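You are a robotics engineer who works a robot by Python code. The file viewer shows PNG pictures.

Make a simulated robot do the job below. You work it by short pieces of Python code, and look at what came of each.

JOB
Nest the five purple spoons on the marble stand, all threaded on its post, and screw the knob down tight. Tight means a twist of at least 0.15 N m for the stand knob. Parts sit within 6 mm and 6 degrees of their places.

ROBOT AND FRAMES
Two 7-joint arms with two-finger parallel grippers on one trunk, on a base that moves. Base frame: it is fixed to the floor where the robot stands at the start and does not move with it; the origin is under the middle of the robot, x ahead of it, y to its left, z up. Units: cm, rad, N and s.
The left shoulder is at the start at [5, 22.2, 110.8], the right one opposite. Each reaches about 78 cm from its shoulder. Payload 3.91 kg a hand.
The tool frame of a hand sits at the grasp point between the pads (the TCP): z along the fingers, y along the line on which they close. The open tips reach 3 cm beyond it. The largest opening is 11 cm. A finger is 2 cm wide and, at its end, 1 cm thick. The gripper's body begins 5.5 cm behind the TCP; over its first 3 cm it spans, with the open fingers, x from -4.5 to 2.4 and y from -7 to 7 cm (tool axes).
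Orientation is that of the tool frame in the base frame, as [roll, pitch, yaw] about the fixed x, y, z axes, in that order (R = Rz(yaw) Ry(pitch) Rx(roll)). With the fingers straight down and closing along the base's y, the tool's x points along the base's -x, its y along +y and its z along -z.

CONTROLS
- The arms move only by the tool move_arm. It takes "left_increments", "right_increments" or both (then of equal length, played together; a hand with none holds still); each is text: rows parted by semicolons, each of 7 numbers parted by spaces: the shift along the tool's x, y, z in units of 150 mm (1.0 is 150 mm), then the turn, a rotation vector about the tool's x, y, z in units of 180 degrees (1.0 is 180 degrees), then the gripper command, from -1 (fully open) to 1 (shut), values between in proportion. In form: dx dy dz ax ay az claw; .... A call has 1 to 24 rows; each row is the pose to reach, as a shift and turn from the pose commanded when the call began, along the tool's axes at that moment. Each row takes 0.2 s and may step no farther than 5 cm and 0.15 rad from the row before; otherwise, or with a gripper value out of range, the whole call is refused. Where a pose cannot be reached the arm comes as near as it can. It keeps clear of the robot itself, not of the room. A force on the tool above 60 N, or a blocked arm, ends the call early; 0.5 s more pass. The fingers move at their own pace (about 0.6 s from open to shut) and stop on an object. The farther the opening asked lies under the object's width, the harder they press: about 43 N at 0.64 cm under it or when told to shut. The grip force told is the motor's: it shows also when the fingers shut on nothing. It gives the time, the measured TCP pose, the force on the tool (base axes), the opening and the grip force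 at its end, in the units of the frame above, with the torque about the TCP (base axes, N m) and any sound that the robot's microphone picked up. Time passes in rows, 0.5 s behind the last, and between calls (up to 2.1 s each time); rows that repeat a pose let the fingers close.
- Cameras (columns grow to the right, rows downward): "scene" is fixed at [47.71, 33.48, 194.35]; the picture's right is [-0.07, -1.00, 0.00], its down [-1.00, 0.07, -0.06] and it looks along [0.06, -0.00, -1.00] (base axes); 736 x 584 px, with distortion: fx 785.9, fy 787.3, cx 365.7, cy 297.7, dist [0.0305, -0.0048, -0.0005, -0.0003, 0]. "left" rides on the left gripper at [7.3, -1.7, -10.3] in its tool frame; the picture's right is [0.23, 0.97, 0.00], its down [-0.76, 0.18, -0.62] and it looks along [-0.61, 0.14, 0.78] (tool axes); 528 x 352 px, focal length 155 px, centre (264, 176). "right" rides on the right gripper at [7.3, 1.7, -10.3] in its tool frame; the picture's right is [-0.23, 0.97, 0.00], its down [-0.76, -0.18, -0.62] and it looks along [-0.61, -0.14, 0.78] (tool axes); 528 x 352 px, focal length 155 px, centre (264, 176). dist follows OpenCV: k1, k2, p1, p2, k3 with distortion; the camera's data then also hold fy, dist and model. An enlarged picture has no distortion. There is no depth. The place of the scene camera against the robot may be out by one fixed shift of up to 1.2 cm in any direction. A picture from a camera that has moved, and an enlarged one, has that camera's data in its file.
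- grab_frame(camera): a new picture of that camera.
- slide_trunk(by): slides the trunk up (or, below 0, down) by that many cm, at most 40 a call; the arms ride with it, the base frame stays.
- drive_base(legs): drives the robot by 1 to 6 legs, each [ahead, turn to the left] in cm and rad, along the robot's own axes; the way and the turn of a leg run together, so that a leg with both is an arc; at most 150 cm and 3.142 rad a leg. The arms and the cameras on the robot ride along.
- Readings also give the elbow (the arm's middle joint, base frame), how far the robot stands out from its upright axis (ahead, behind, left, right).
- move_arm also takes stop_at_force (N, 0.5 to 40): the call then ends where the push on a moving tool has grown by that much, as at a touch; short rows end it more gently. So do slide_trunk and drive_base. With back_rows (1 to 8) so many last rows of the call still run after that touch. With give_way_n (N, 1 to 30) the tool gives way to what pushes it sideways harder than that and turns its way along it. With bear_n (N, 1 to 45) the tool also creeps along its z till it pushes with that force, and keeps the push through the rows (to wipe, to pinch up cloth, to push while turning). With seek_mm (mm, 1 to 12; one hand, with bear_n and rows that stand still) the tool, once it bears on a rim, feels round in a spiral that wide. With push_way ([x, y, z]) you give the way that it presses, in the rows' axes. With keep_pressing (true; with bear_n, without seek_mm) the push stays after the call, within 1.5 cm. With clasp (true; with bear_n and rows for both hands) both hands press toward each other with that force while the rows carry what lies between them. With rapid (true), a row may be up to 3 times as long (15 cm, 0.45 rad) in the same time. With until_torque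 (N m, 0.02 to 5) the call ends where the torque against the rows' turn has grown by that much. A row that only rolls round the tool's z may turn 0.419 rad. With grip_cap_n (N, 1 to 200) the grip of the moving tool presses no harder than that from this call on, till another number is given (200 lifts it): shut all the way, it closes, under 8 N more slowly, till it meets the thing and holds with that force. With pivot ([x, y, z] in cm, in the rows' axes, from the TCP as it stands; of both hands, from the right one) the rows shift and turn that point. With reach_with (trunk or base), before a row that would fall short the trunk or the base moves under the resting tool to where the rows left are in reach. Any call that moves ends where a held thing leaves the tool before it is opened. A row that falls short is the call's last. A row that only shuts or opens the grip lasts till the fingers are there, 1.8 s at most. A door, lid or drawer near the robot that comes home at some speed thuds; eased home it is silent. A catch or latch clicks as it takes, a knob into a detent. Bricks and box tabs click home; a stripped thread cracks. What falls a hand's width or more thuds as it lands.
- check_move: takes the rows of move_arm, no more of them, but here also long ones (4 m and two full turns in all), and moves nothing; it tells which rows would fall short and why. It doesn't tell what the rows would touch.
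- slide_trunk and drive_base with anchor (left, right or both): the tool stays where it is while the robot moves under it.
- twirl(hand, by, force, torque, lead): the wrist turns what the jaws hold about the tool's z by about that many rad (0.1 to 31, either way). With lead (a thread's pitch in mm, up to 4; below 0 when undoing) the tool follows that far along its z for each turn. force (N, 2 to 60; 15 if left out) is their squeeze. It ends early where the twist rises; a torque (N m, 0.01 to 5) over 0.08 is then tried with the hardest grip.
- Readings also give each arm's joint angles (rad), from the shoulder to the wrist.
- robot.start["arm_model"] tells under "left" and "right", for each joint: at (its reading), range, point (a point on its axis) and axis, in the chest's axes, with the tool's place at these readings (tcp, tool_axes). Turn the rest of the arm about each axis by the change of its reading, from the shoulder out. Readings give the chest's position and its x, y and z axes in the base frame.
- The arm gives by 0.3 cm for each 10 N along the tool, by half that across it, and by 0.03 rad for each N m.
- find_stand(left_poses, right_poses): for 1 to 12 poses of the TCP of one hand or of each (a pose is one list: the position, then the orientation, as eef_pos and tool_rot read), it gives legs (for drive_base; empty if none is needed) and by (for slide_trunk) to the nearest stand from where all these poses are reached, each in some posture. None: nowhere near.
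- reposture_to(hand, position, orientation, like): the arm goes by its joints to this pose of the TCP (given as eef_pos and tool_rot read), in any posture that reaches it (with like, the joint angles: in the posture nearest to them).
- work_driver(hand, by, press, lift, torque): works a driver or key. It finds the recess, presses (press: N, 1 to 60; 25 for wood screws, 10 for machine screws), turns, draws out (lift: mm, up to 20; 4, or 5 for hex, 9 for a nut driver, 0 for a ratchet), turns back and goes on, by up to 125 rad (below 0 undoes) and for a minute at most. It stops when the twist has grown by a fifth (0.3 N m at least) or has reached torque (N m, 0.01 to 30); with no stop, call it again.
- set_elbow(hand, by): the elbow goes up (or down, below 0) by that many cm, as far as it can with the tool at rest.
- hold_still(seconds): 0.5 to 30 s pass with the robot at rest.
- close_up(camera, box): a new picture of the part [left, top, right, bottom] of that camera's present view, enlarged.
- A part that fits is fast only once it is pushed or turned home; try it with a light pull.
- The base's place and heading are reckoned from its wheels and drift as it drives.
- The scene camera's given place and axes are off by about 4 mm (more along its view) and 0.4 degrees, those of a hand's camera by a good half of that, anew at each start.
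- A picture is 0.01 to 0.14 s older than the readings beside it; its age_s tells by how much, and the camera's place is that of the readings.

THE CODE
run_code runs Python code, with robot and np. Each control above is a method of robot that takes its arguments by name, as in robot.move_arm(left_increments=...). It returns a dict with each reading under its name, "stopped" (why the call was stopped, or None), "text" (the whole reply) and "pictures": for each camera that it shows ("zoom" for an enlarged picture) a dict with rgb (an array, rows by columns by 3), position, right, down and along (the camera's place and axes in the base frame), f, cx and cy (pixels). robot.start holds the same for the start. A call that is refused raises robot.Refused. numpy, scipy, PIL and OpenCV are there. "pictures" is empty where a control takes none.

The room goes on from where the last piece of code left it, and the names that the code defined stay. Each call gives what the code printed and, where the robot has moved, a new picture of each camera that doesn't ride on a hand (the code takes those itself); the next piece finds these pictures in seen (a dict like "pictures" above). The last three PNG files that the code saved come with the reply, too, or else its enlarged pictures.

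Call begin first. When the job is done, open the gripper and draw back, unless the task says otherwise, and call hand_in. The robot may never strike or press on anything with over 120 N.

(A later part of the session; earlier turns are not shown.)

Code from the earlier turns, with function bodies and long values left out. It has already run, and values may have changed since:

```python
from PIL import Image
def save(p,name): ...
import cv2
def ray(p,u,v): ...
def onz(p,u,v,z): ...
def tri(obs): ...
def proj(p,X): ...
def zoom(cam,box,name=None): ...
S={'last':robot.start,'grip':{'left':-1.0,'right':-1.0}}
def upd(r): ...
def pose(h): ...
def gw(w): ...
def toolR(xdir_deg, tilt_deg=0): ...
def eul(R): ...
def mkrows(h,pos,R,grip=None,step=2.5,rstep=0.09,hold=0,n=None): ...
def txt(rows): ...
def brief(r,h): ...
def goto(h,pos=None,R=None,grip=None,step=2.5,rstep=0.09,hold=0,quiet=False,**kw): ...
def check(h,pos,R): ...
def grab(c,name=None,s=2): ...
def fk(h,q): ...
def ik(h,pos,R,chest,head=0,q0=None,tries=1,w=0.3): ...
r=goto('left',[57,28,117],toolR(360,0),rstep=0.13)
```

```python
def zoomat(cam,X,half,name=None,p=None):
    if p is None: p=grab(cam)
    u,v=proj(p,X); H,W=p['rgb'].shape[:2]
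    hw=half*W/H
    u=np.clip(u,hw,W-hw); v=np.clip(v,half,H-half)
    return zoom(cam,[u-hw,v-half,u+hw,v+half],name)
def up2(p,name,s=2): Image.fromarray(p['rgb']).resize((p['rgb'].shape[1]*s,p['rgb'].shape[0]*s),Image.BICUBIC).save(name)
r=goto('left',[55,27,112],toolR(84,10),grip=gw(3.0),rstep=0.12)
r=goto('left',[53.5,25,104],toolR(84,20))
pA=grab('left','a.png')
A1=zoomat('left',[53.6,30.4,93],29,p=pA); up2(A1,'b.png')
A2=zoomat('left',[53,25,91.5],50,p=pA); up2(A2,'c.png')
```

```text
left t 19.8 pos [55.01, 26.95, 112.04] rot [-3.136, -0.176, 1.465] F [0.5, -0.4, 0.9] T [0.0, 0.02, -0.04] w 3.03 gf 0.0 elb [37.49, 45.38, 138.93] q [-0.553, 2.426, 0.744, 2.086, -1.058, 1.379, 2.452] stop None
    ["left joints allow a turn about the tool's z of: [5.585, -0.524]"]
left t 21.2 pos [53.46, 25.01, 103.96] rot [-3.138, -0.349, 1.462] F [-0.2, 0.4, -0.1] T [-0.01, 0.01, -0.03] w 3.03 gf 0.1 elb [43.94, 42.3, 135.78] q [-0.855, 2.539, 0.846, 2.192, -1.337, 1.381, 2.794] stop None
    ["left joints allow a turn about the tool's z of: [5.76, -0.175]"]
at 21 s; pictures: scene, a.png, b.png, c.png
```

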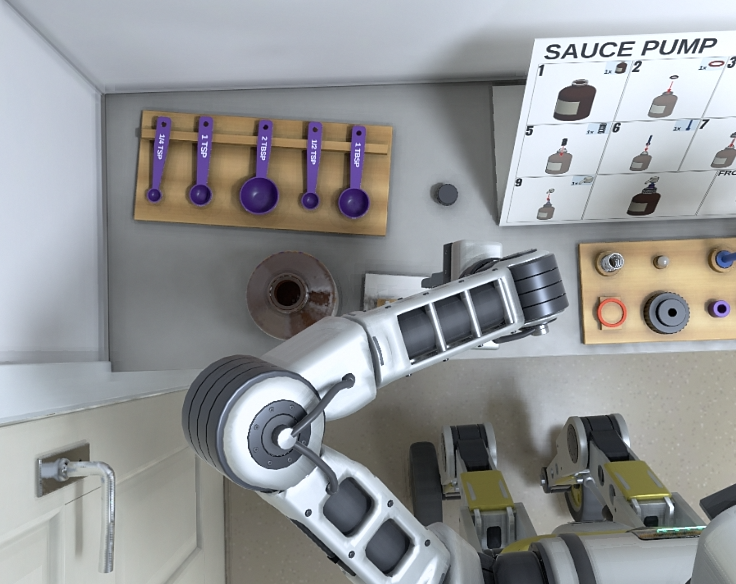

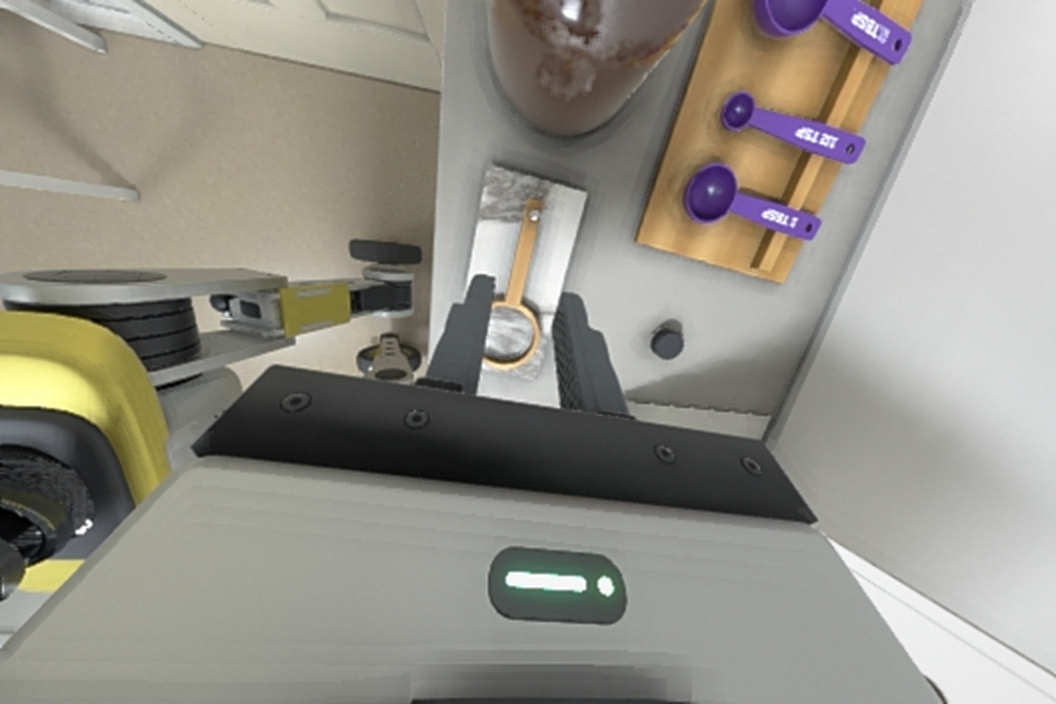

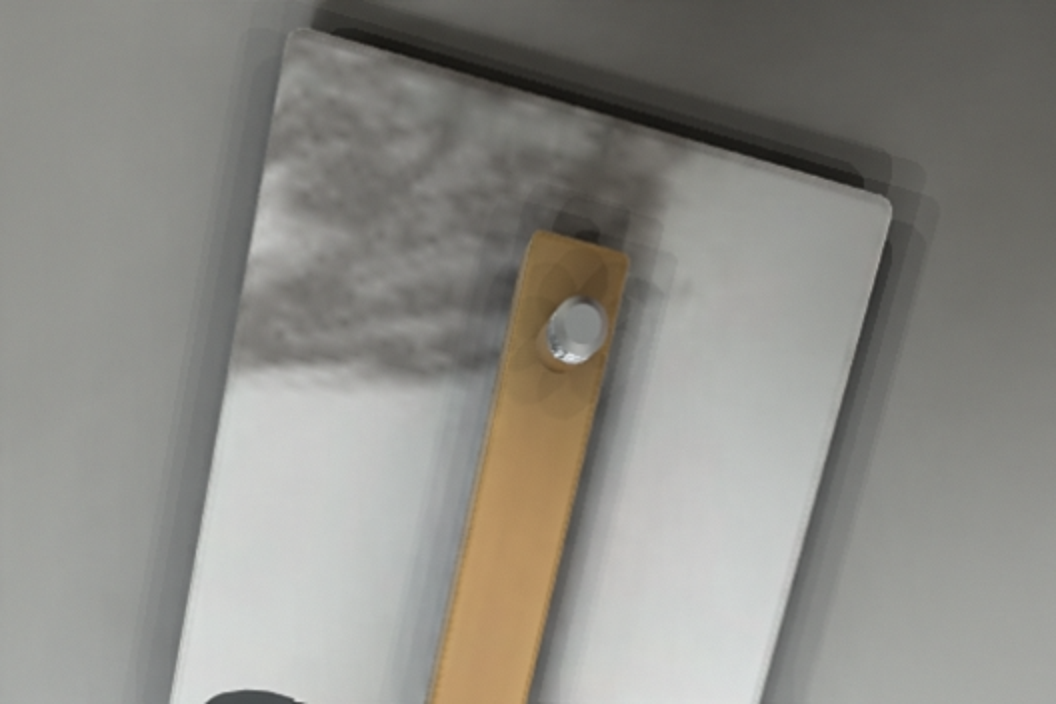

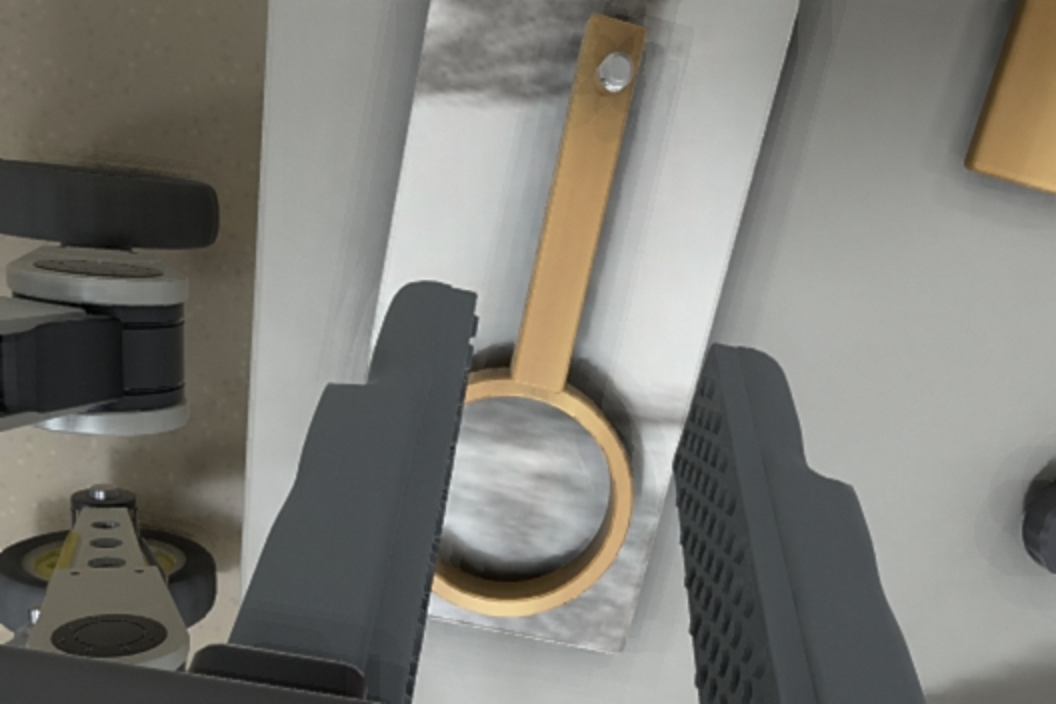

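```python
chest=np.array(S['last']['chest position']);q=S['last']['left_joint angles'];print(chest)
for dz in [0,-6,4]:
  for p,xd,t in [([53.5,26,94.6],83,20),([53.5,26.3,94.6],83,15),([53.5,26.3,104],83,15),([76,57.5,93.5],-9,15),([74,44.5,93.5],-9,15),([72.5,33,93.5],-9,15)]:
    o=ik('left',p,toolR(xd,t),chest+[0,0,dz],q0=q,tries=1)[0]
    print(dz,p,t,'e %.2f mar %.2f'%o[:2],o[2],o[3])
check('left',[53.5,26.3,94.6],toolR(83,15))
```

```text
[ 18.52   4.65 119.76]
0 [53.5, 26, 94.6] 20 e 0.01 mar 0.02 [-1.13  2.55  0.79  2.17 -1.63  1.28  2.91] [ 47.16  42.39 129.26]
0 [53.5, 26.3, 94.6] 15 e 0.01 mar 0.07 [-1.09  2.49  0.74  2.18 -1.61  1.19  2.85] [ 45.93  43.77 129.88]
0 [53.5, 26.3, 104] 15 e 0.01 mar 0.12 [-0.82  2.44  0.81  2.21 -1.34  1.33  2.69] [ 41.77  44.88 135.01]
0 [76, 57.5, 93.5] 15 e 3.33 mar 0.00 [-1.15  2.48  0.    0.94 -0.1   0.73 -0.74] [ 45.75  45.21 127.47]
0 [74, 44.5, 93.5] 15 e 0.01 mar 0.00 [-1.15  2.39  0.46  1.25 -0.9   0.7  -0.06] [ 44.74  46.46 127.24]
0 [72.5, 33, 93.5] 15 e 0.01 mar 0.00 [-1.15  2.48  0.61  1.51 -1.26  0.7   0.48] [ 46.22  44.36 128.07]
-6 [53.5, 26, 94.6] 20 e 0.01 mar 0.05 [-0.96  2.51  0.83  2.2  -1.47  1.36  2.82] [ 44.7   43.21 126.97]
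-6 [53.5, 26.3, 94.6] 15 e 0.01 mar 0.11 [-0.91  2.46  0.78  2.21 -1.44  1.27  2.75] [ 43.33  44.58 127.32]
-6 [53.5, 26.3, 104] 15 e 0.01 mar 0.13 [-0.66  2.43  0.85  2.16 -1.17  1.43  2.59] [ 39.1   45.08 131.53]
-6 [76, 57.5, 93.5] 15 e 1.09 mar 0.00 [-1.15  2.5   0.01  0.76 -0.09  0.95 -0.73] [ 46.2   44.57 121.67]
-6 [74, 44.5, 93.5] 15 e 0.01 mar 0.13 [-1.03  2.34  0.52  1.29 -0.97  0.86 -0.01] [ 42.78  47.51 123.42]
-6 [72.5, 33, 93.5] 15 e 0.01 mar 0.11 [-1.04  2.42  0.67  1.55 -1.24  0.86  0.45] [ 44.33  45.52 124.2 ]
4 [53.5, 26, 94.6] 20 e 1.60 mar 0.00 [-1.15  2.57  0.68  2.16 -1.71  1.16  2.94] [ 47.58  42.04 132.77]
4 [53.5, 26.3, 94.6] 15 e 0.18 mar 0.00 [-1.15  2.57  0.65  2.14 -1.69  1.07  2.91] [ 47.57  42.07 132.74]
4 [53.5, 26.3, 104] 15 e 0.01 mar 0.10 [-0.93  2.46  0.78  2.21 -1.46  1.26  2.76] [ 43.6   44.52 137.  ]
4 [76, 57.5, 93.5] 15 e 5.32 mar 0.00 [-1.15  2.46  0.    1.05 -0.11  0.61 -0.74] [ 45.4   45.69 131.31]
4 [74, 44.5, 93.5] 15 e 1.02 mar 0.00 [-1.15  2.57  0.15  1.26 -0.43  0.5  -0.31] [ 47.28  42.83 132.18]
4 [72.5, 33, 93.5] 15 e 1.15 mar 0.00 [-1.15  2.57  0.43  1.52 -1.16  0.52  0.46] [ 47.48  42.38 132.44]
every row is in reach
at 21 s; pictures: scene
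```

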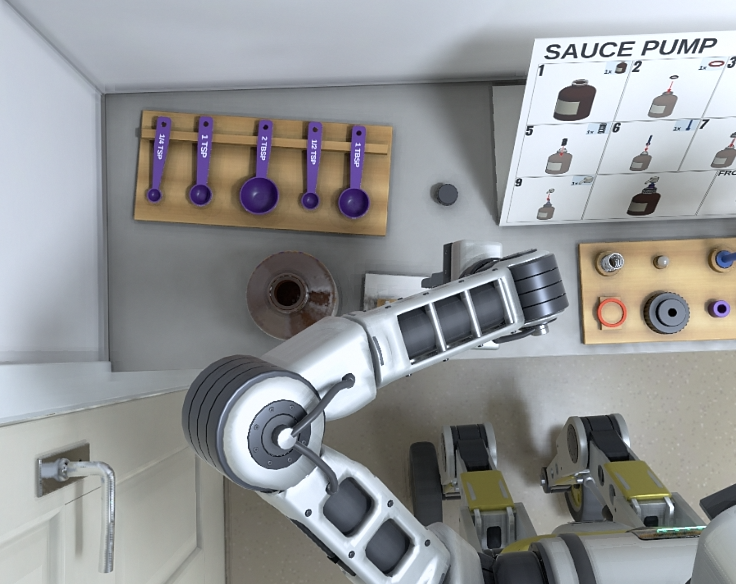

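```python
for p,xd in [([48,36,119],0),([46,38,118],0),([50,32,119],0)]:
    qa=ik('left',p,toolR(xd,0),chest,q0=[-0.2,2.1,0.6,2,-0.8,1.5,0.7])[0]
    qb=ik('left',p,toolR(xd,0),chest,q0=[1.9,1.2,-1.7,2,-0.8,1.9,0.7])[0]
    print(p,qa,qb)
    for s in np.linspace(0,1,7):
        t,R,pts=fk('left',qa[2]*(1-s)+qb[2]*s); print('   ',t+chest,pts[3]+chest,pts[5]+chest)
for p,xd,t in [([53.5,26.3,94.6],83,15),([53.5,26.3,104],83,15),([76,57.5,93.5],-9,15),([74,44.5,93.5],-9,15),([72.5,33,93.5],-9,15)]:
    o=ik('left',p,toolR(xd,t),chest,q0=[1.7,1,-1.7,1.8,-1.5,1.5,1],tries=1)[0]
    print(p,t,'e %.2f mar %.2f'%o[:2],o[2],o[3])
```

```text
[48, 36, 119] (np.float64(0.0016207041700127993), np.float64(0.38273556980877865), array([ 0.1 ,  2.14,  0.3 ,  2.13, -0.87,  1.58,  0.62]), array([ 23.72,  51.55, 136.52])) (np.float64(0.004445687207277413), np.float64(0.018505299949219678), array([ 2.26,  1.33, -1.63,  2.13, -1.08,  1.99,  0.9 ]), array([ 30.57,  55.3 , 125.44]))
    [ 48.  36. 119.] [ 23.72  51.55 136.52] [ 48.    36.01 138.  ]
    [ 46.07  39.73 118.84] [ 19.7   53.85 131.91] [ 45.26  41.74 137.71]
    [ 45.17  40.9  117.52] [ 18.79  55.49 126.73] [ 44.04  45.03 136.03]
    [ 45.5   40.08 116.34] [ 20.69  56.43 122.63] [ 44.67  45.61 134.5 ]
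    [ 46.5   38.28 116.12] [ 24.32  56.67 120.85] [ 46.32  43.72 134.32]
    [ 47.47  36.61 117.03] [ 28.13  56.27 121.9 ] [ 47.72  40.16 135.69]
    [ 48.  36. 119.] [ 30.57  55.3  125.44] [ 48.01  36.01 138.  ]
[46, 38, 118] (np.float64(0.0020147778674510348), np.float64(0.325379882478531), array([ 0.3 ,  2.13,  0.09,  2.19, -0.89,  1.57,  0.56]), array([ 20.77,  51.97, 135.65])) (np.float64(0.014296952009818448), np.float64(4.440892098500626e-16), array([ 2.44,  1.44, -1.8 ,  2.19, -1.08,  2.01,  0.85]), array([ 27.68,  56.11, 123.97]))
    [ 46.  38. 118.] [ 20.77  51.97 135.65] [ 46.    38.01 137.  ]
    [ 44.23  40.65 117.51] [ 17.53  53.92 130.83] [ 43.53  42.68 136.39]
    [ 43.54  41.24 116.27] [ 17.1   55.36 125.84] [ 42.59  45.22 134.82]
    [ 43.9   40.4  115.32] [ 19.04  56.28 122.04] [ 43.21  45.52 133.6 ]
    [ 44.78  39.03 115.24] [ 22.33  56.67 120.38] [ 44.6   43.93 133.6 ]
    [ 45.61  38.01 116.15] [ 25.63  56.6  121.15] [ 45.76  41.13 134.89]
    [ 46.01  37.99 117.99] [ 27.68  56.11 123.97] [ 46.01  38.01 136.99]
[50, 32, 119] (np.float64(0.0016483483271496127), np.float64(0.384247475207828), array([-0.16,  2.18,  0.58,  2.1 , -0.87,  1.55,  0.75]), array([ 27.96,  50.64, 137.24])) (np.float64(0.003353257543080297), np.float64(0.12476710052852358), array([ 2.29,  1.18, -1.71,  2.1 , -1.05,  1.88,  0.99]), array([ 33.58,  53.65, 128.23]))
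    [ 50.  32. 119.] [ 27.96  50.64 137.24] [ 50.    32.02 138.  ]
    [ 48.11  37.71 119.5 ] [ 22.14  53.59 132.96] [ 46.93  39.8  138.34]
    [ 47.01  39.69 118.02] [ 20.3   55.6  127.12] [ 45.32  44.52 136.31]
    [ 47.47  38.43 116.45] [ 22.4   56.57 122.31] [ 46.21  45.3  134.12]
    [ 48.66  35.48 116.09] [ 26.91  56.5  120.62] [ 48.45  42.47 133.75]
    [ 49.6   32.78 117.  ] [ 31.44  55.47 122.83] [ 50.07  37.37 135.43]
    [ 50.  32. 119.] [ 33.58  53.65 128.23] [ 50.01  32.01 138.  ]
[53.5, 26.3, 94.6] 15 e 0.01 mar 0.21 [ 1.57  0.86 -1.83  2.18 -1.81  1.6   2.79] [ 44.32  48.26 119.3 ]
[53.5, 26.3, 104] 15 e 0.00 mar 0.26 [ 2.01  0.85 -1.96  2.21 -1.48  1.6   2.74] [ 42.96  47.94 128.  ]
[76, 57.5, 93.5] 15 e 0.00 mar 0.49 [ 1.36  0.83 -1.41  0.53 -1.52  1.22 -0.5 ] [ 44.58  47.58 115.54]
[74, 44.5, 93.5] 15 e 0.00 mar 0.83 [ 1.33  0.99 -1.47  1.25 -1.69  1.18  0.11] [ 41.05  50.67 115.75]
[72.5, 33, 93.5] 15 e 0.00 mar 0.80 [ 1.38  0.89 -1.55  1.51 -1.81  1.2   0.5 ] [ 43.35  48.83 115.93]
at 21 s; pictures: none, as the robot has not moved
```

```python
r=goto('left',[53,27,115],toolR(70,5))
r=goto('left',[50,32,119],toolR(0,0),rstep=0.12)
r=upd(robot.reposture_to(hand='left',position=[50,32,119],orientation=eul(toolR(0,0)),like=[2.29,1.18,-1.71,2.1,-1.05,1.88,0.99])); brief(r,'left'); print(r['stands out'],r['chest position'])
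```

```text
left t 22.6 pos [52.79, 27.06, 115.12] rot [3.138, -0.088, 1.22] F [-0.1, 0.4, -0.7] T [-0.01, 0.04, 0.03] w 3.03 gf 0.1 elb [36.16, 49.27, 134.64] q [-0.625, 2.22, 1.002, 2.135, -1.073, 1.555, 2.262] stop None
    ["left joints allow a turn about the tool's z of: [5.411, -0.873]"]
left t 25.1 pos [50.11, 32.0, 118.89] rot [3.139, -0.003, -0.002] F [0.5, 0.4, -0.8] T [0.0, -0.02, -0.01] w 3.03 gf 0.0 elb [31.97, 53.49, 130.24] q [-0.602, 1.974, 1.147, 2.114, -1.016, 1.794, 0.937] stop None
    ["left joints allow a turn about the tool's z of: [4.014, -2.094]"]
left t 30.8 pos [49.95, 32.04, 119.03] rot [-3.141, 0.004, 0.0] F [0.0, 0.8, 0.8] T [0.02, -0.01, -0.02] w 3.03 gf 0.1 elb [34.39, 53.57, 127.47] q [2.199, 1.196, -1.602, 2.112, -1.066, 1.915, 1.011] stop None
[41.3, 29.3, 55.4, 50.1] [18.5, 4.71, 119.93]
at 31 s; pictures: scene
```

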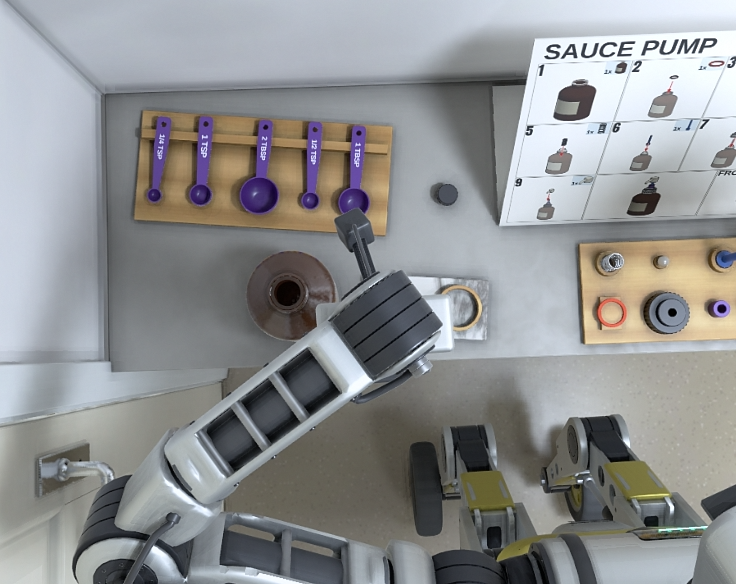

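```python
V={}
r=goto('left',[54,25,110],toolR(83,15),rstep=0.12,grip=gw(8))
for k,p in enumerate([[60,23,103],[48,24,103],[53.5,21,101]]):
    r=goto('left',p,toolR(83,15))
    pp=grab('left')
    V[k]=zoomat('left',[53.1,26.5,92],58,p=pp); up2(V[k],'abc'[k]+'.png')
    V[k,'post']=zoomat('left',[53.6,30.4,93],29,p=pp)
```

```text
left t 33.9 pos [54.14, 25.01, 109.92] rot [3.14, -0.268, 1.449] F [-0.5, -0.1, 0.7] T [0.0, 0.0, 0.03] w 8.02 gf 0.1 elb [43.03, 46.78, 130.91] q [2.128, 0.801, -1.885, 2.14, -1.309, 1.698, 2.714] stop None
    ["left joints allow a turn about the tool's z of: [5.76, -0.349]"]
left t 35.2 pos [59.86, 22.91, 103.07] rot [-3.139, -0.257, 1.448] F [-1.1, -0.2, -1.0] T [0.03, 0.01, 0.0] w 8.02 gf 0.1 elb [47.1, 43.39, 128.36] q [1.953, 0.66, -1.974, 1.93, -1.461, 1.546, 2.655] stop None
    ["left joints allow a turn about the tool's z of: [5.585, -0.349]"]
left t 36.7 pos [48.19, 23.91, 103.05] rot [3.135, -0.261, 1.449] F [0.2, 0.4, 0.6] T [-0.05, 0.03, 0.0] w 8.02 gf 0.1 elb [44.08, 46.86, 128.64] q [2.026, 0.801, -1.976, 2.398, -1.454, 1.557, 2.976] stop None
    ["left joints allow a turn about the tool's z of: [5.934, 0.0]"]
left t 37.7 pos [53.42, 20.91, 100.88] rot [-3.141, -0.263, 1.447] F [-0.2, -0.6, 0.8] T [0.01, -0.01, 0.0] w 8.02 gf 0.0 elb [47.23, 43.22, 127.77] q [1.927, 0.648, -1.977, 2.166, -1.497, 1.518, 2.908] stop None
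    ["left joints allow a turn about the tool's z of: [5.76, -0.175]"]
at 38 s; pictures: scene, a.png, b.png, c.png
```

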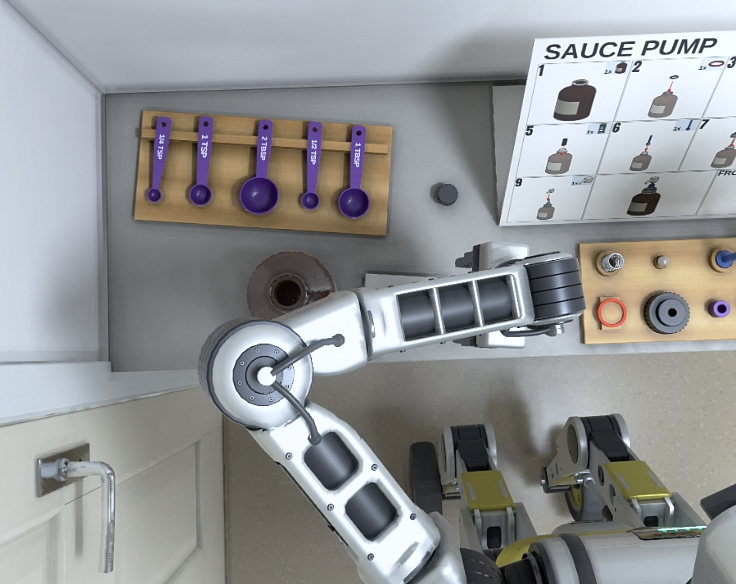

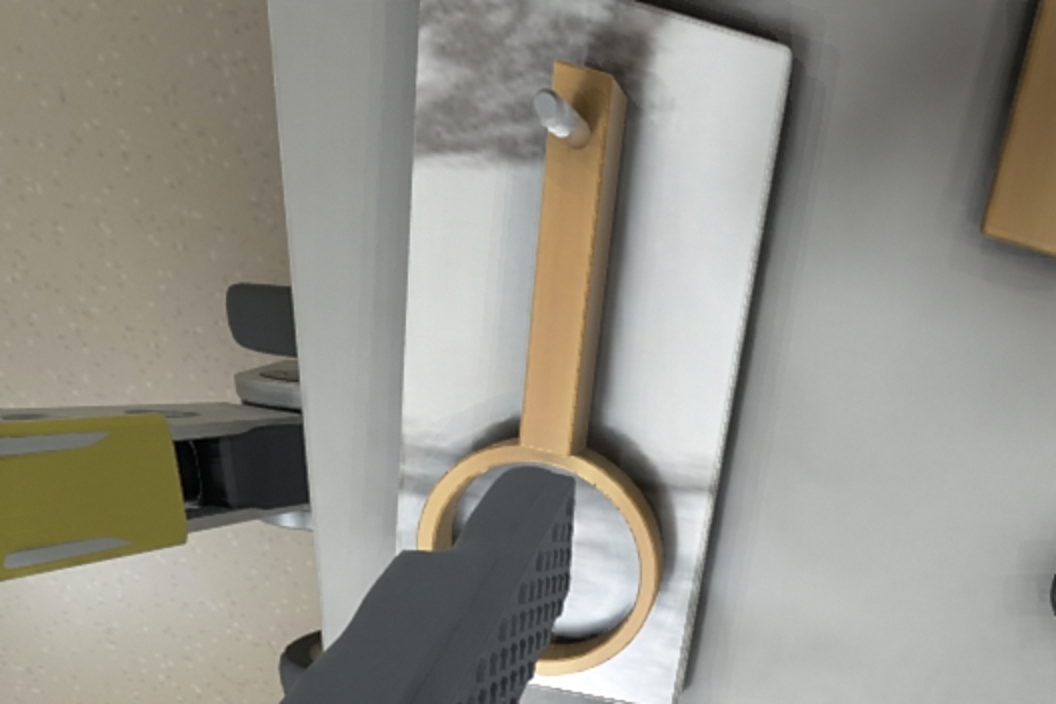

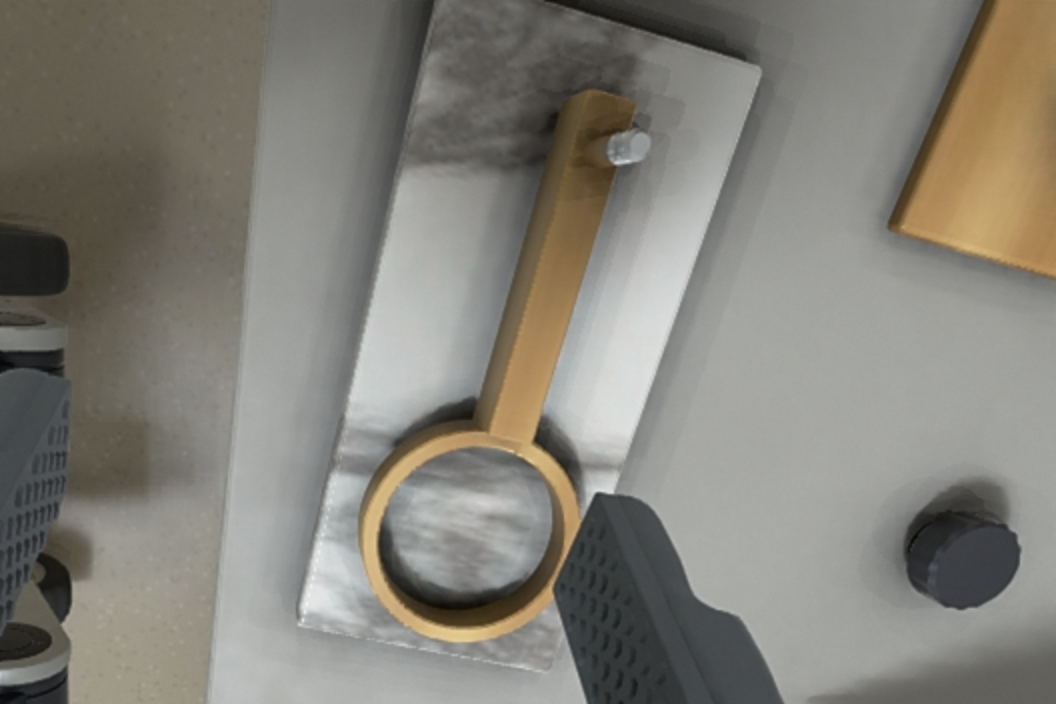

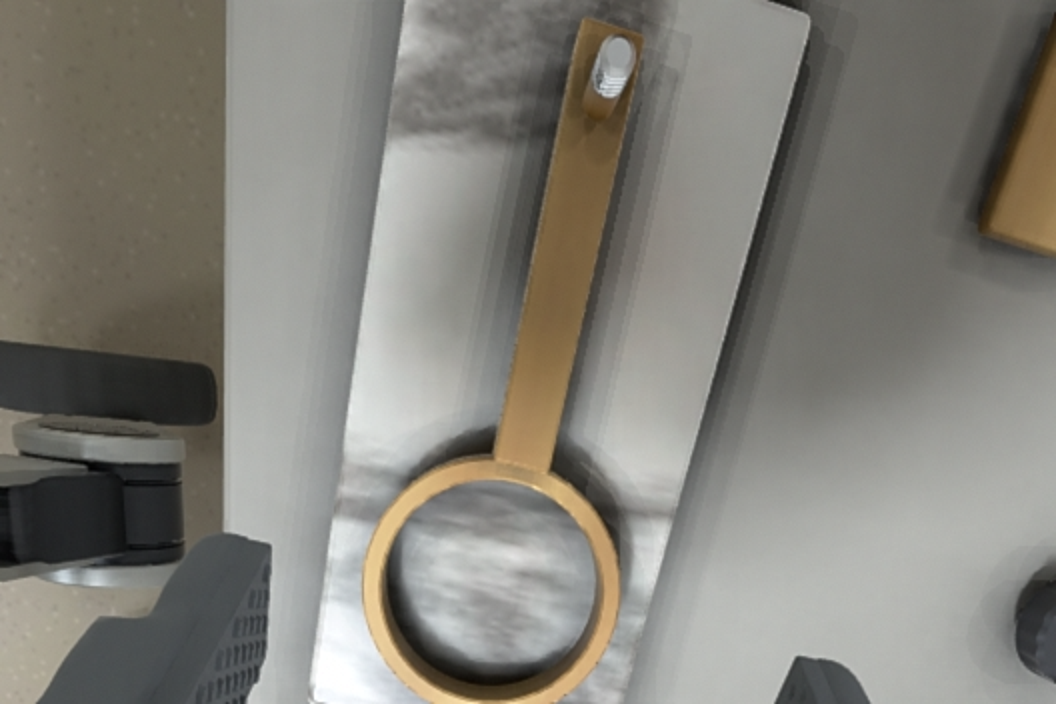

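```python
def tri2(obs): return tri([(p,u/2,v/2) for p,u,v in obs])
post,e=tri2([(V[0],544,102),(V[1],637,146),(V[2],617,53),(A1,584,325)]);print('post',post,e)
for n,o in [('barL',[(V[0],555,62),(V[1],590,89),(V[2],583,18),(A1,536,230)]),('barR',[(V[0],611,73),(V[1],636,101),(V[2],644,34),(A1,631,256)]),
 ('bar2L',[(V[0],520,445),(V[1],488,432),(V[2],495,460)]),('bar2R',[(V[0],570,455),(V[1],532,443),(V[2],550,472)]),
 ('slab',[(V[0],789,46),(V[1],760,66),(V[2],808,13),(A1,890,199)]),('ring top',[(V[0],538,557),(V[1],472,535),(V[2],492,590)])]:
    print(n,*tri2(o))
r=goto('left',[55,25,110],toolR(70,15))
r=goto('left',[66,33,110],toolR(-9,15),rstep=0.12)
for k,p in zip([3,4,5],[[71,35,103],[73,45,103],[74,54,103]]):
    r=goto('left',p,toolR(-9,15))
    pp=grab('left')
    V[k]=zoomat('left',[74,45,91],70,p=pp); up2(V[k],'abc'[k-3]+'.png'); V[k,'full']=pp
```

```text
post [54.07 30.78 94.19] [0.06, 0.03, 0.05, 0.11]
barL [53.67 31.99 91.44] [0.03, 0.05, 0.06, 0.07]
barR [54.81 31.88 91.4 ] [0.02, 0.05, 0.05, 0.12]
bar2L [52.66 24.37 91.29] [0.01, 0.05, 0.05]
bar2R [53.83 24.23 91.35] [0.02, 0.02, 0.03]
slab [58.35 33.21 89.29] [0.01, 0.05, 0.07, 0.12]
ring top [52.82 21.5  90.65] [0.05, 0.03, 0.07]
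left t 39.2 pos [54.91, 25.16, 110.08] rot [3.141, -0.261, 1.225] F [-0.5, -0.5, -0.9] T [0.03, 0.0, -0.03] w 8.02 gf 0.0 elb [42.48, 47.45, 130.49] q [2.126, 0.829, -1.88, 2.15, -1.363, 1.676, 2.477] stop None
    ["left joints allow a turn about the tool's z of: [5.411, -0.524]"]
left t 42.1 pos [66.01, 33.04, 109.93] rot [-3.141, -0.262, -0.156] F [-0.1, -0.5, 0.2] T [0.01, -0.07, -0.01] w 8.02 gf 0.1 elb [38.75, 51.93, 126.24] q [2.011, 1.066, -1.848, 1.827, -1.489, 1.41, 0.6] stop None
    ["left joints allow a turn about the tool's z of: [3.491, -2.443]"]
left t 43.4 pos [71.04, 35.0, 102.85] rot [-3.141, -0.261, -0.156] F [0.1, -0.3, 0.5] T [0.0, -0.02, 0.02] w 8.02 gf 0.1 elb [41.55, 50.66, 124.08] q [1.829, 0.988, -1.883, 1.616, -1.552, 1.237, 0.478] stop None
    ["left joints allow a turn about the tool's z of: [3.491, -2.443]"]
left t 44.8 pos [73.0, 45.12, 103.21] rot [3.141, -0.261, -0.158] F [-0.3, 1.1, 0.1] T [0.06, 0.02, 0.01] w 8.02 gf 0.1 elb [39.91, 51.49, 123.24] q [1.831, 1.052, -1.901, 1.34, -1.452, 1.243, 0.119] stop None
    ["left joints allow a turn about the tool's z of: [3.142, -2.793]"]
left t 45.9 pos [74.15, 53.83, 102.71] rot [3.138, -0.26, -0.158] F [0.1, 0.2, 0.1] T [0.0, 0.01, 0.03] w 8.02 gf 0.0 elb [40.6, 51.11, 122.29] q [1.758, 1.031, -1.85, 0.99, -1.367, 1.271, -0.218] stop None
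    ["left joints allow a turn about the tool's z of: [2.793, -3.142]"]
at 46 s; pictures: scene, a.png, b.png, c.png
```

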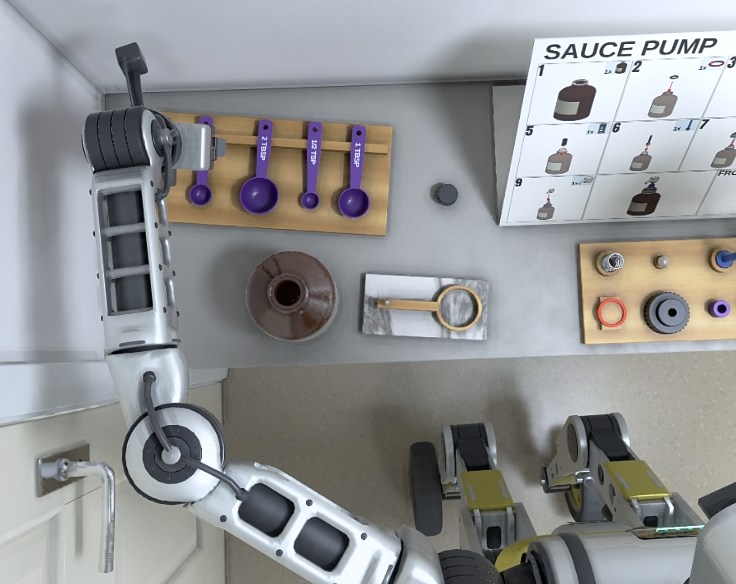

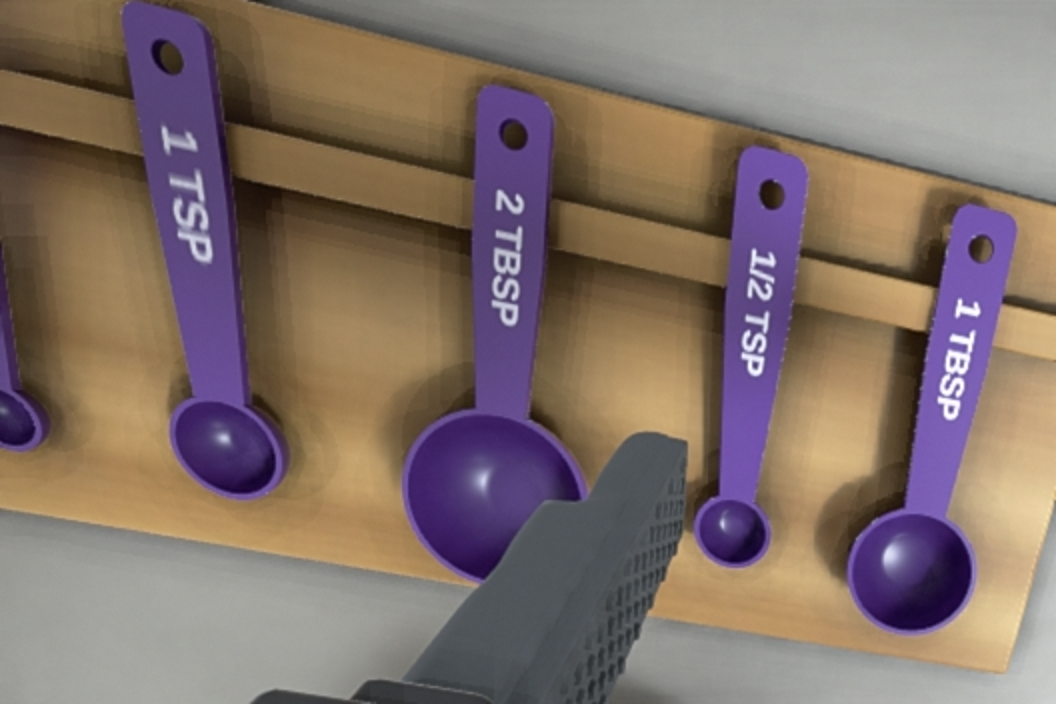

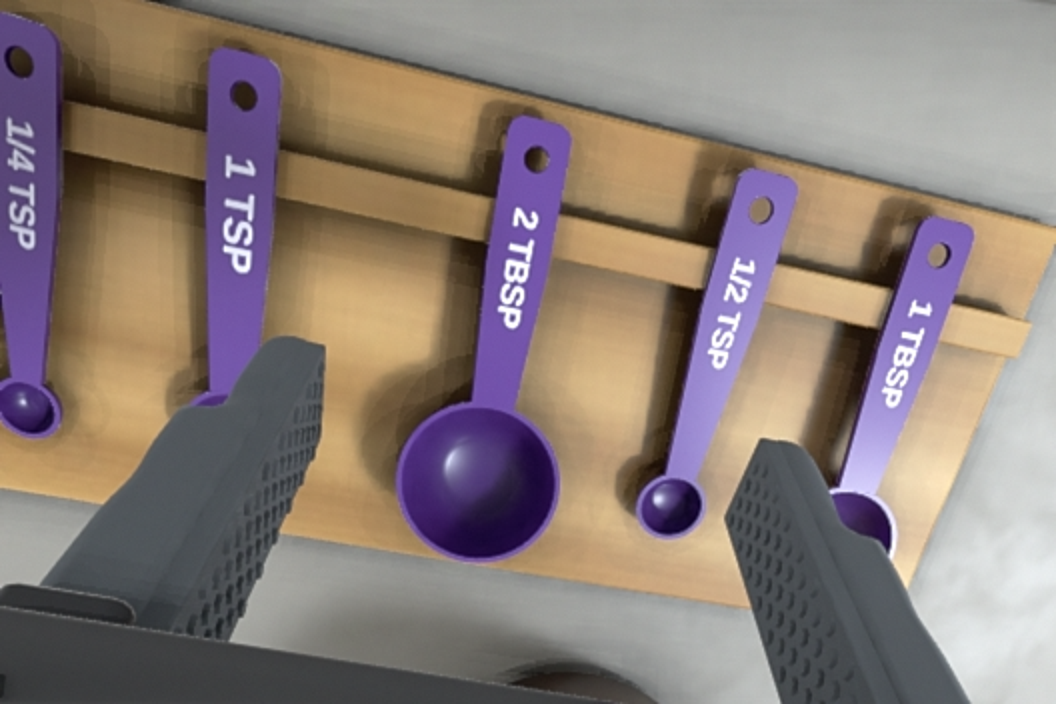

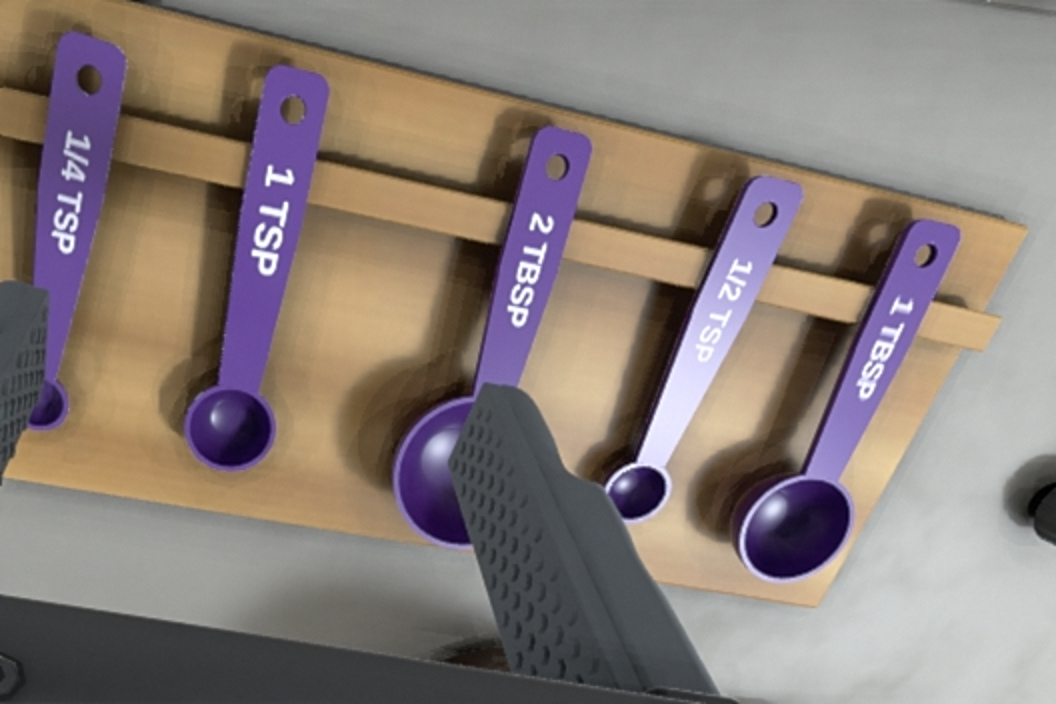

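```python
obsH={'1t':[(3,167,57),(4,243,95),(5,292,108)],'2T':[(3,513,133),(4,537,158),(5,557,166)],'half':[(3,771,194),(4,761,209),(5,764,213)],'1T':[(3,980,247),(4,939,255),(5,925,255)],'q':[(4,19,61),(5,89,78)]}
obsB={'1t':[(3,229,447),(5,230,428)],'2T':[(3,494,496),(4,478,481)],'half':[(3,733,531),(4,670,507),(5,636,492)],'1T':[(3,912,570),(5,793,528)],'q':[(3,8,419),(4,27,408),(5,37,404)]}
SP={}
for n in obsH:
    H,e1=tri2([(V[k],u,v) for k,u,v in obsH[n]]);B,e2=tri2([(V[k],u,v) for k,u,v in obsB[n]])
    d=H-B;SP[n]=(H,B)
    print(n,H,e1,B,e2,'len %.2f head %.1f slope %.1f'%(np.linalg.norm(d),np.degrees(np.arctan2(d[1],d[0])),np.degrees(np.arcsin(d[2]/np.linalg.norm(d)))))
print('rail end',tri2([(V[4],1031,323),(V[5],1001,317)]),tri2([(V[4],1017,356),(V[5],983,350)]))
print('board',tri2([(V[3],1005,671),(V[5],817,606)]))
for uv in [(484,290),(474,400),(530,290),(517,405),(500,170),(563,180)]: print(uv,onz(V[4],uv[0]/2,uv[1]/2,90.6))
up2(V[5,'full'],'a.png')
```

```text
1t [80.25 52.89 90.48] [0.05, 0.06, 0.1] [70.88 54.22 90.19] [0.05, 0.05] len 9.47 head -8.1 slope 1.7
2T [79.29 45.   90.28] [0.03, 0.07, 0.08] [70.06 46.35 91.46] [0.01, 0.01] len 9.41 head -8.4 slope -7.2
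half [78.4  38.41 90.43] [0.04, 0.06, 0.09] [68.99 39.76 89.97] [0.03, 0.08, 0.11] len 9.51 head -8.2 slope 2.8
1T [77.51 32.65 90.28] [0.01, 0.08, 0.08] [68.16 33.97 90.61] [0.03, 0.03] len 9.45 head -8.1 slope -2.0
q [80.62 58.41 90.57] [0.08, 0.08] [71.25 60.51 89.67] [0.05, 0.01, 0.05] len 9.64 head -12.6 slope 5.3
rail end (array([75.69, 28.74, 89.81]), [0.09, 0.09]) (array([74.61, 28.92, 89.86]), [0.06, 0.06])
board (array([63.87, 30.11, 88.75]), [0.06, 0.06])
(484, 290) [75.66 46.34 90.6 ]
(474, 400) [72.4  46.56 90.6 ]
(530, 290) [75.74 44.99 90.6 ]
(517, 405) [72.31 45.22 90.6 ]
(500, 170) [78.85 45.99 90.6 ]
(563, 180) [78.71 44.22 90.6 ]
at 46 s; pictures: a.png
```

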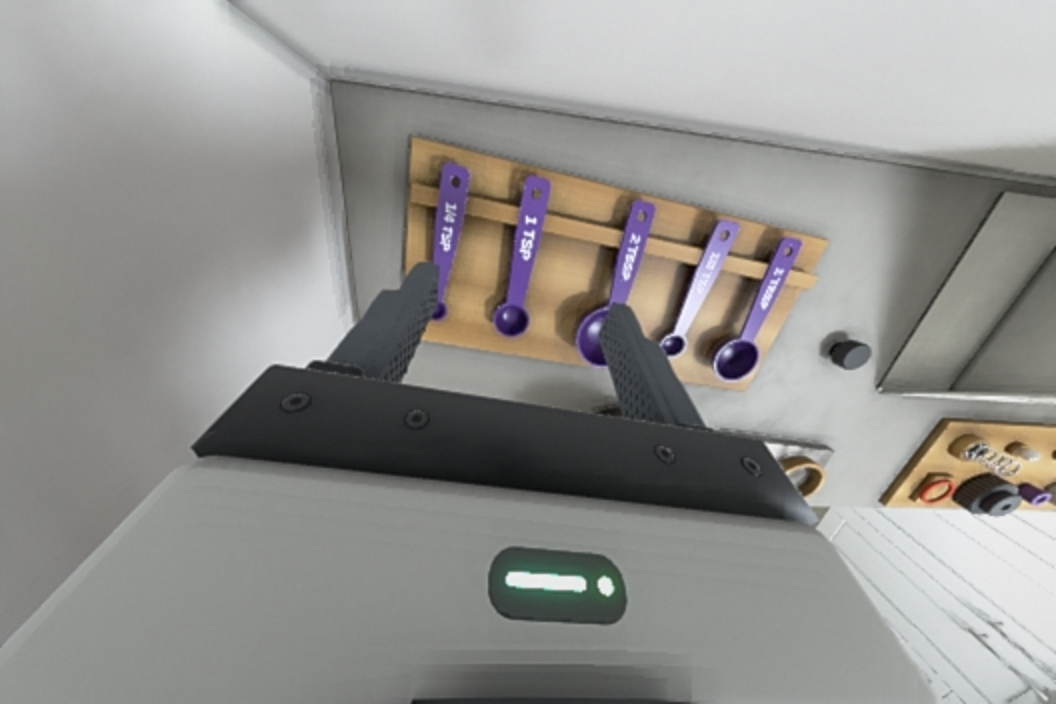

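```python
for uv in [(331,81),(700,130),(1056,180),(355,310)]: print('table edge',onz(V[5,'full'],uv[0]/2,uv[1]/2,88.1))
# camera in tool frame
p=grab('left');P,R=pose('left')
camT={'position':R.T@(p['position']-P),'right':R.T@p['right'],'down':R.T@p['down'],'along':R.T@p['along']};print(camT)
def intool(z): 
    d=dict(camT);d.update(f=z['f'],cx=z['cx'],cy=z['cy']);return d
def onplane(p,u,v,pt,n):
    o,d=ray(p,u,v);return o+d*((np.array(pt)-o)@n)/(d@n)
for uv in [(762,440),(726,518)]: print('R finger',onplane(intool(V[4]),uv[0]/2,uv[1]/2,[0,4.01,0],np.array([0,1.,0])))
for uv in [(324,345),(320,425)]: print('L finger',onplane(intool(V[4]),uv[0]/2,uv[1]/2,[0,-4.01,0],np.array([0,1.,0])))
def ortho(p,O,ex,ey,xr,yr,s=60,grid=True):
    xs=np.arange(xr[0],xr[1],1/s);ys=np.arange(yr[0],yr[1],1/s)
    X=np.array(O)+xs[None,:,None]*ex+ys[:,None,None]*ey
    d=X-p['position'];z=d@p['along']
    u=p['cx']+p['f']*(d@p['right'])/z;v=p['cy']+p['f']*(d@p['down'])/z
    im=cv2.remap(p['rgb'],u.astype('f4'),v.astype('f4'),cv2.INTER_CUBIC)
    if grid:
        for g in range(int(np.ceil(xr[0])),int(xr[1])+1):
            c=int(round((g-xr[0])*s));im[::4,c:c+1]=(255,255,0)
        c=int(round(-yr[0]*s));im[c:c+1,::4]=(255,255,0)
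    return im
ims=[]
for n,k in [('2T',4),('1T',3),('1t',5),('half',3),('q',5)]:
    H,B=SP[n];ex=(B-H)/np.linalg.norm(B-H);ey=np.cross([0,0,-1],ex);ey/=np.linalg.norm(ey)
    im=ortho(V[k],H+[0,0,.1],ex,ey,(-1.5,12.5),(-1.4,1.4));ims.append(im)
    m=(im[...,2].astype(int)>im[...,1].astype(int)+25)
    print(n,[(x,round((np.ptp(np.nonzero(m[:,int((x+1.5)*60)+2])[0])+1)/60,2)) for x in [0.5,1.5,2,2.5,3,3.5,4,5,6]])
Image.fromarray(np.vstack(ims)).save('a.png')
```

```text
table edge [86.12 66.63 88.1 ]
table edge [85.39 41.   88.1 ]
table edge [84.31  9.74 88.1 ]
table edge [70.59 67.54 88.1 ]
{'position': array([  7.4 ,  -1.68, -10.29]), 'right': array([0.23, 0.97, 0.  ]), 'down': array([-0.76,  0.18, -0.62]), 'along': array([-0.61,  0.14,  0.78])}
R finger [1.05 4.01 2.94]
R finger [-0.84  4.01  2.95]
L finger [ 1.82 -4.01  1.38]
L finger [ 0.35 -4.01  1.42]
2T [(0.5, np.float64(1.85)), (1.5, np.float64(1.82)), (2, np.float64(1.82)), (2.5, np.float64(1.85)), (3, np.float64(1.85)), (3.5, np.float64(1.78)), (4, np.float64(1.72)), (5, np.float64(1.58)), (6, np.float64(1.47))]
1T [(0.5, np.float64(1.87)), (1.5, np.float64(1.83)), (2, np.float64(1.85)), (2.5, np.float64(1.87)), (3, np.float64(1.85)), (3.5, np.float64(1.82)), (4, np.float64(1.75)), (5, np.float64(1.63)), (6, np.float64(1.52))]
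1t [(0.5, np.float64(1.83)), (1.5, np.float64(1.82)), (2, np.float64(1.82)), (2.5, np.float64(1.87)), (3, np.float64(1.83)), (3.5, np.float64(1.78)), (4, np.float64(1.72)), (5, np.float64(1.63)), (6, np.float64(1.53))]
half [(0.5, np.float64(1.87)), (1.5, np.float64(1.8)), (2, np.float64(1.82)), (2.5, np.float64(1.83)), (3, np.float64(1.85)), (3.5, np.float64(1.78)), (4, np.float64(1.7)), (5, np.float64(1.58)), (6, np.float64(1.43))]
q [(0.5, np.float64(1.85)), (1.5, np.float64(1.78)), (2, np.float64(1.82)), (2.5, np.float64(1.85)), (3, np.float64(1.82)), (3.5, np.float64(1.72)), (4, np.float64(1.65)), (5, np.float64(1.48)), (6, np.float64(0.85))]
at 46 s; pictures: a.png
```

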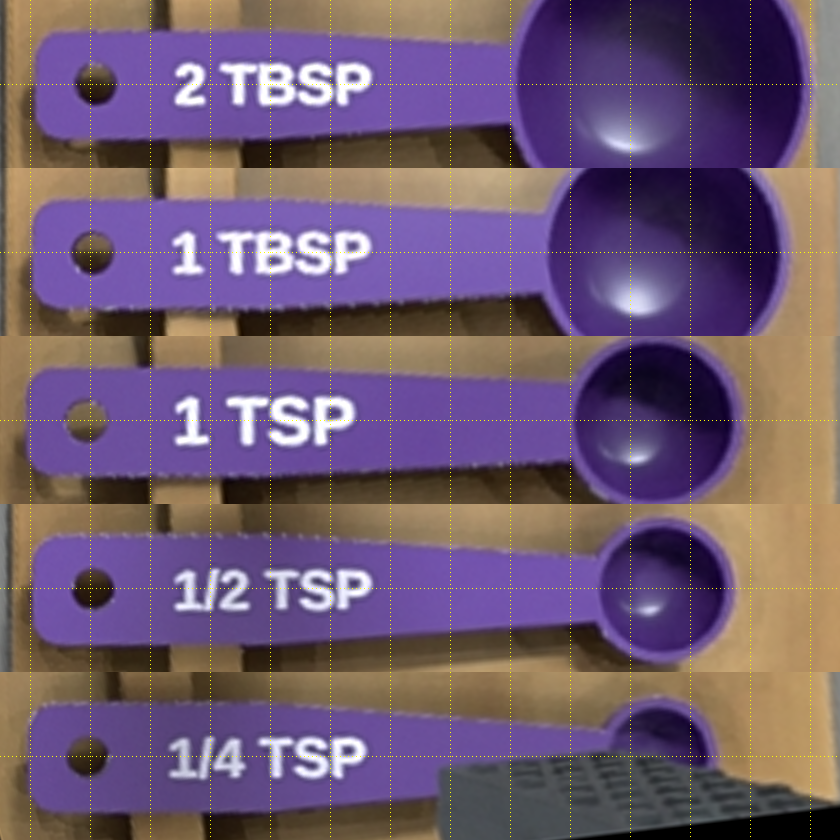

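```python
r=goto('left',[74,45.7,101],toolR(-8.3,12),grip=gw(10),hold=2)
F={};ims=[]
for w in [10,6,2]:
    r=goto('left',grip=gw(w),hold=3,quiet=True);wm=r['left_grip_width']
    row=[]
    for s in [-1,1]:
        u,v=proj(dict(camT,f=154.6,cx=264,cy=176),[0.5,s*wm/2,2.5])
        z=zoom('left',[u-44,v-29,u+44,v+30]);F[w,s]=(z,wm);row.append(z['rgb'])
    ims.append(np.hstack(row));print(wm)
Image.fromarray(np.vstack(ims)).save('a.png')
```

```text
left t 47.4 pos [73.85, 45.8, 101.26] rot [3.14, -0.214, -0.149] F [0.2, -0.1, -0.4] T [-0.01, -0.02, 0.04] w 10.01 gf 0.0 elb [41.54, 50.75, 122.64] q [1.768, 0.998, -1.892, 1.236, -1.433, 1.248, 0.077] stop None
    ["left joints allow a turn about the tool's z of: [2.967, -2.967]"]
10.01
6.03
2.0
at 51 s; pictures: scene, a.png
```

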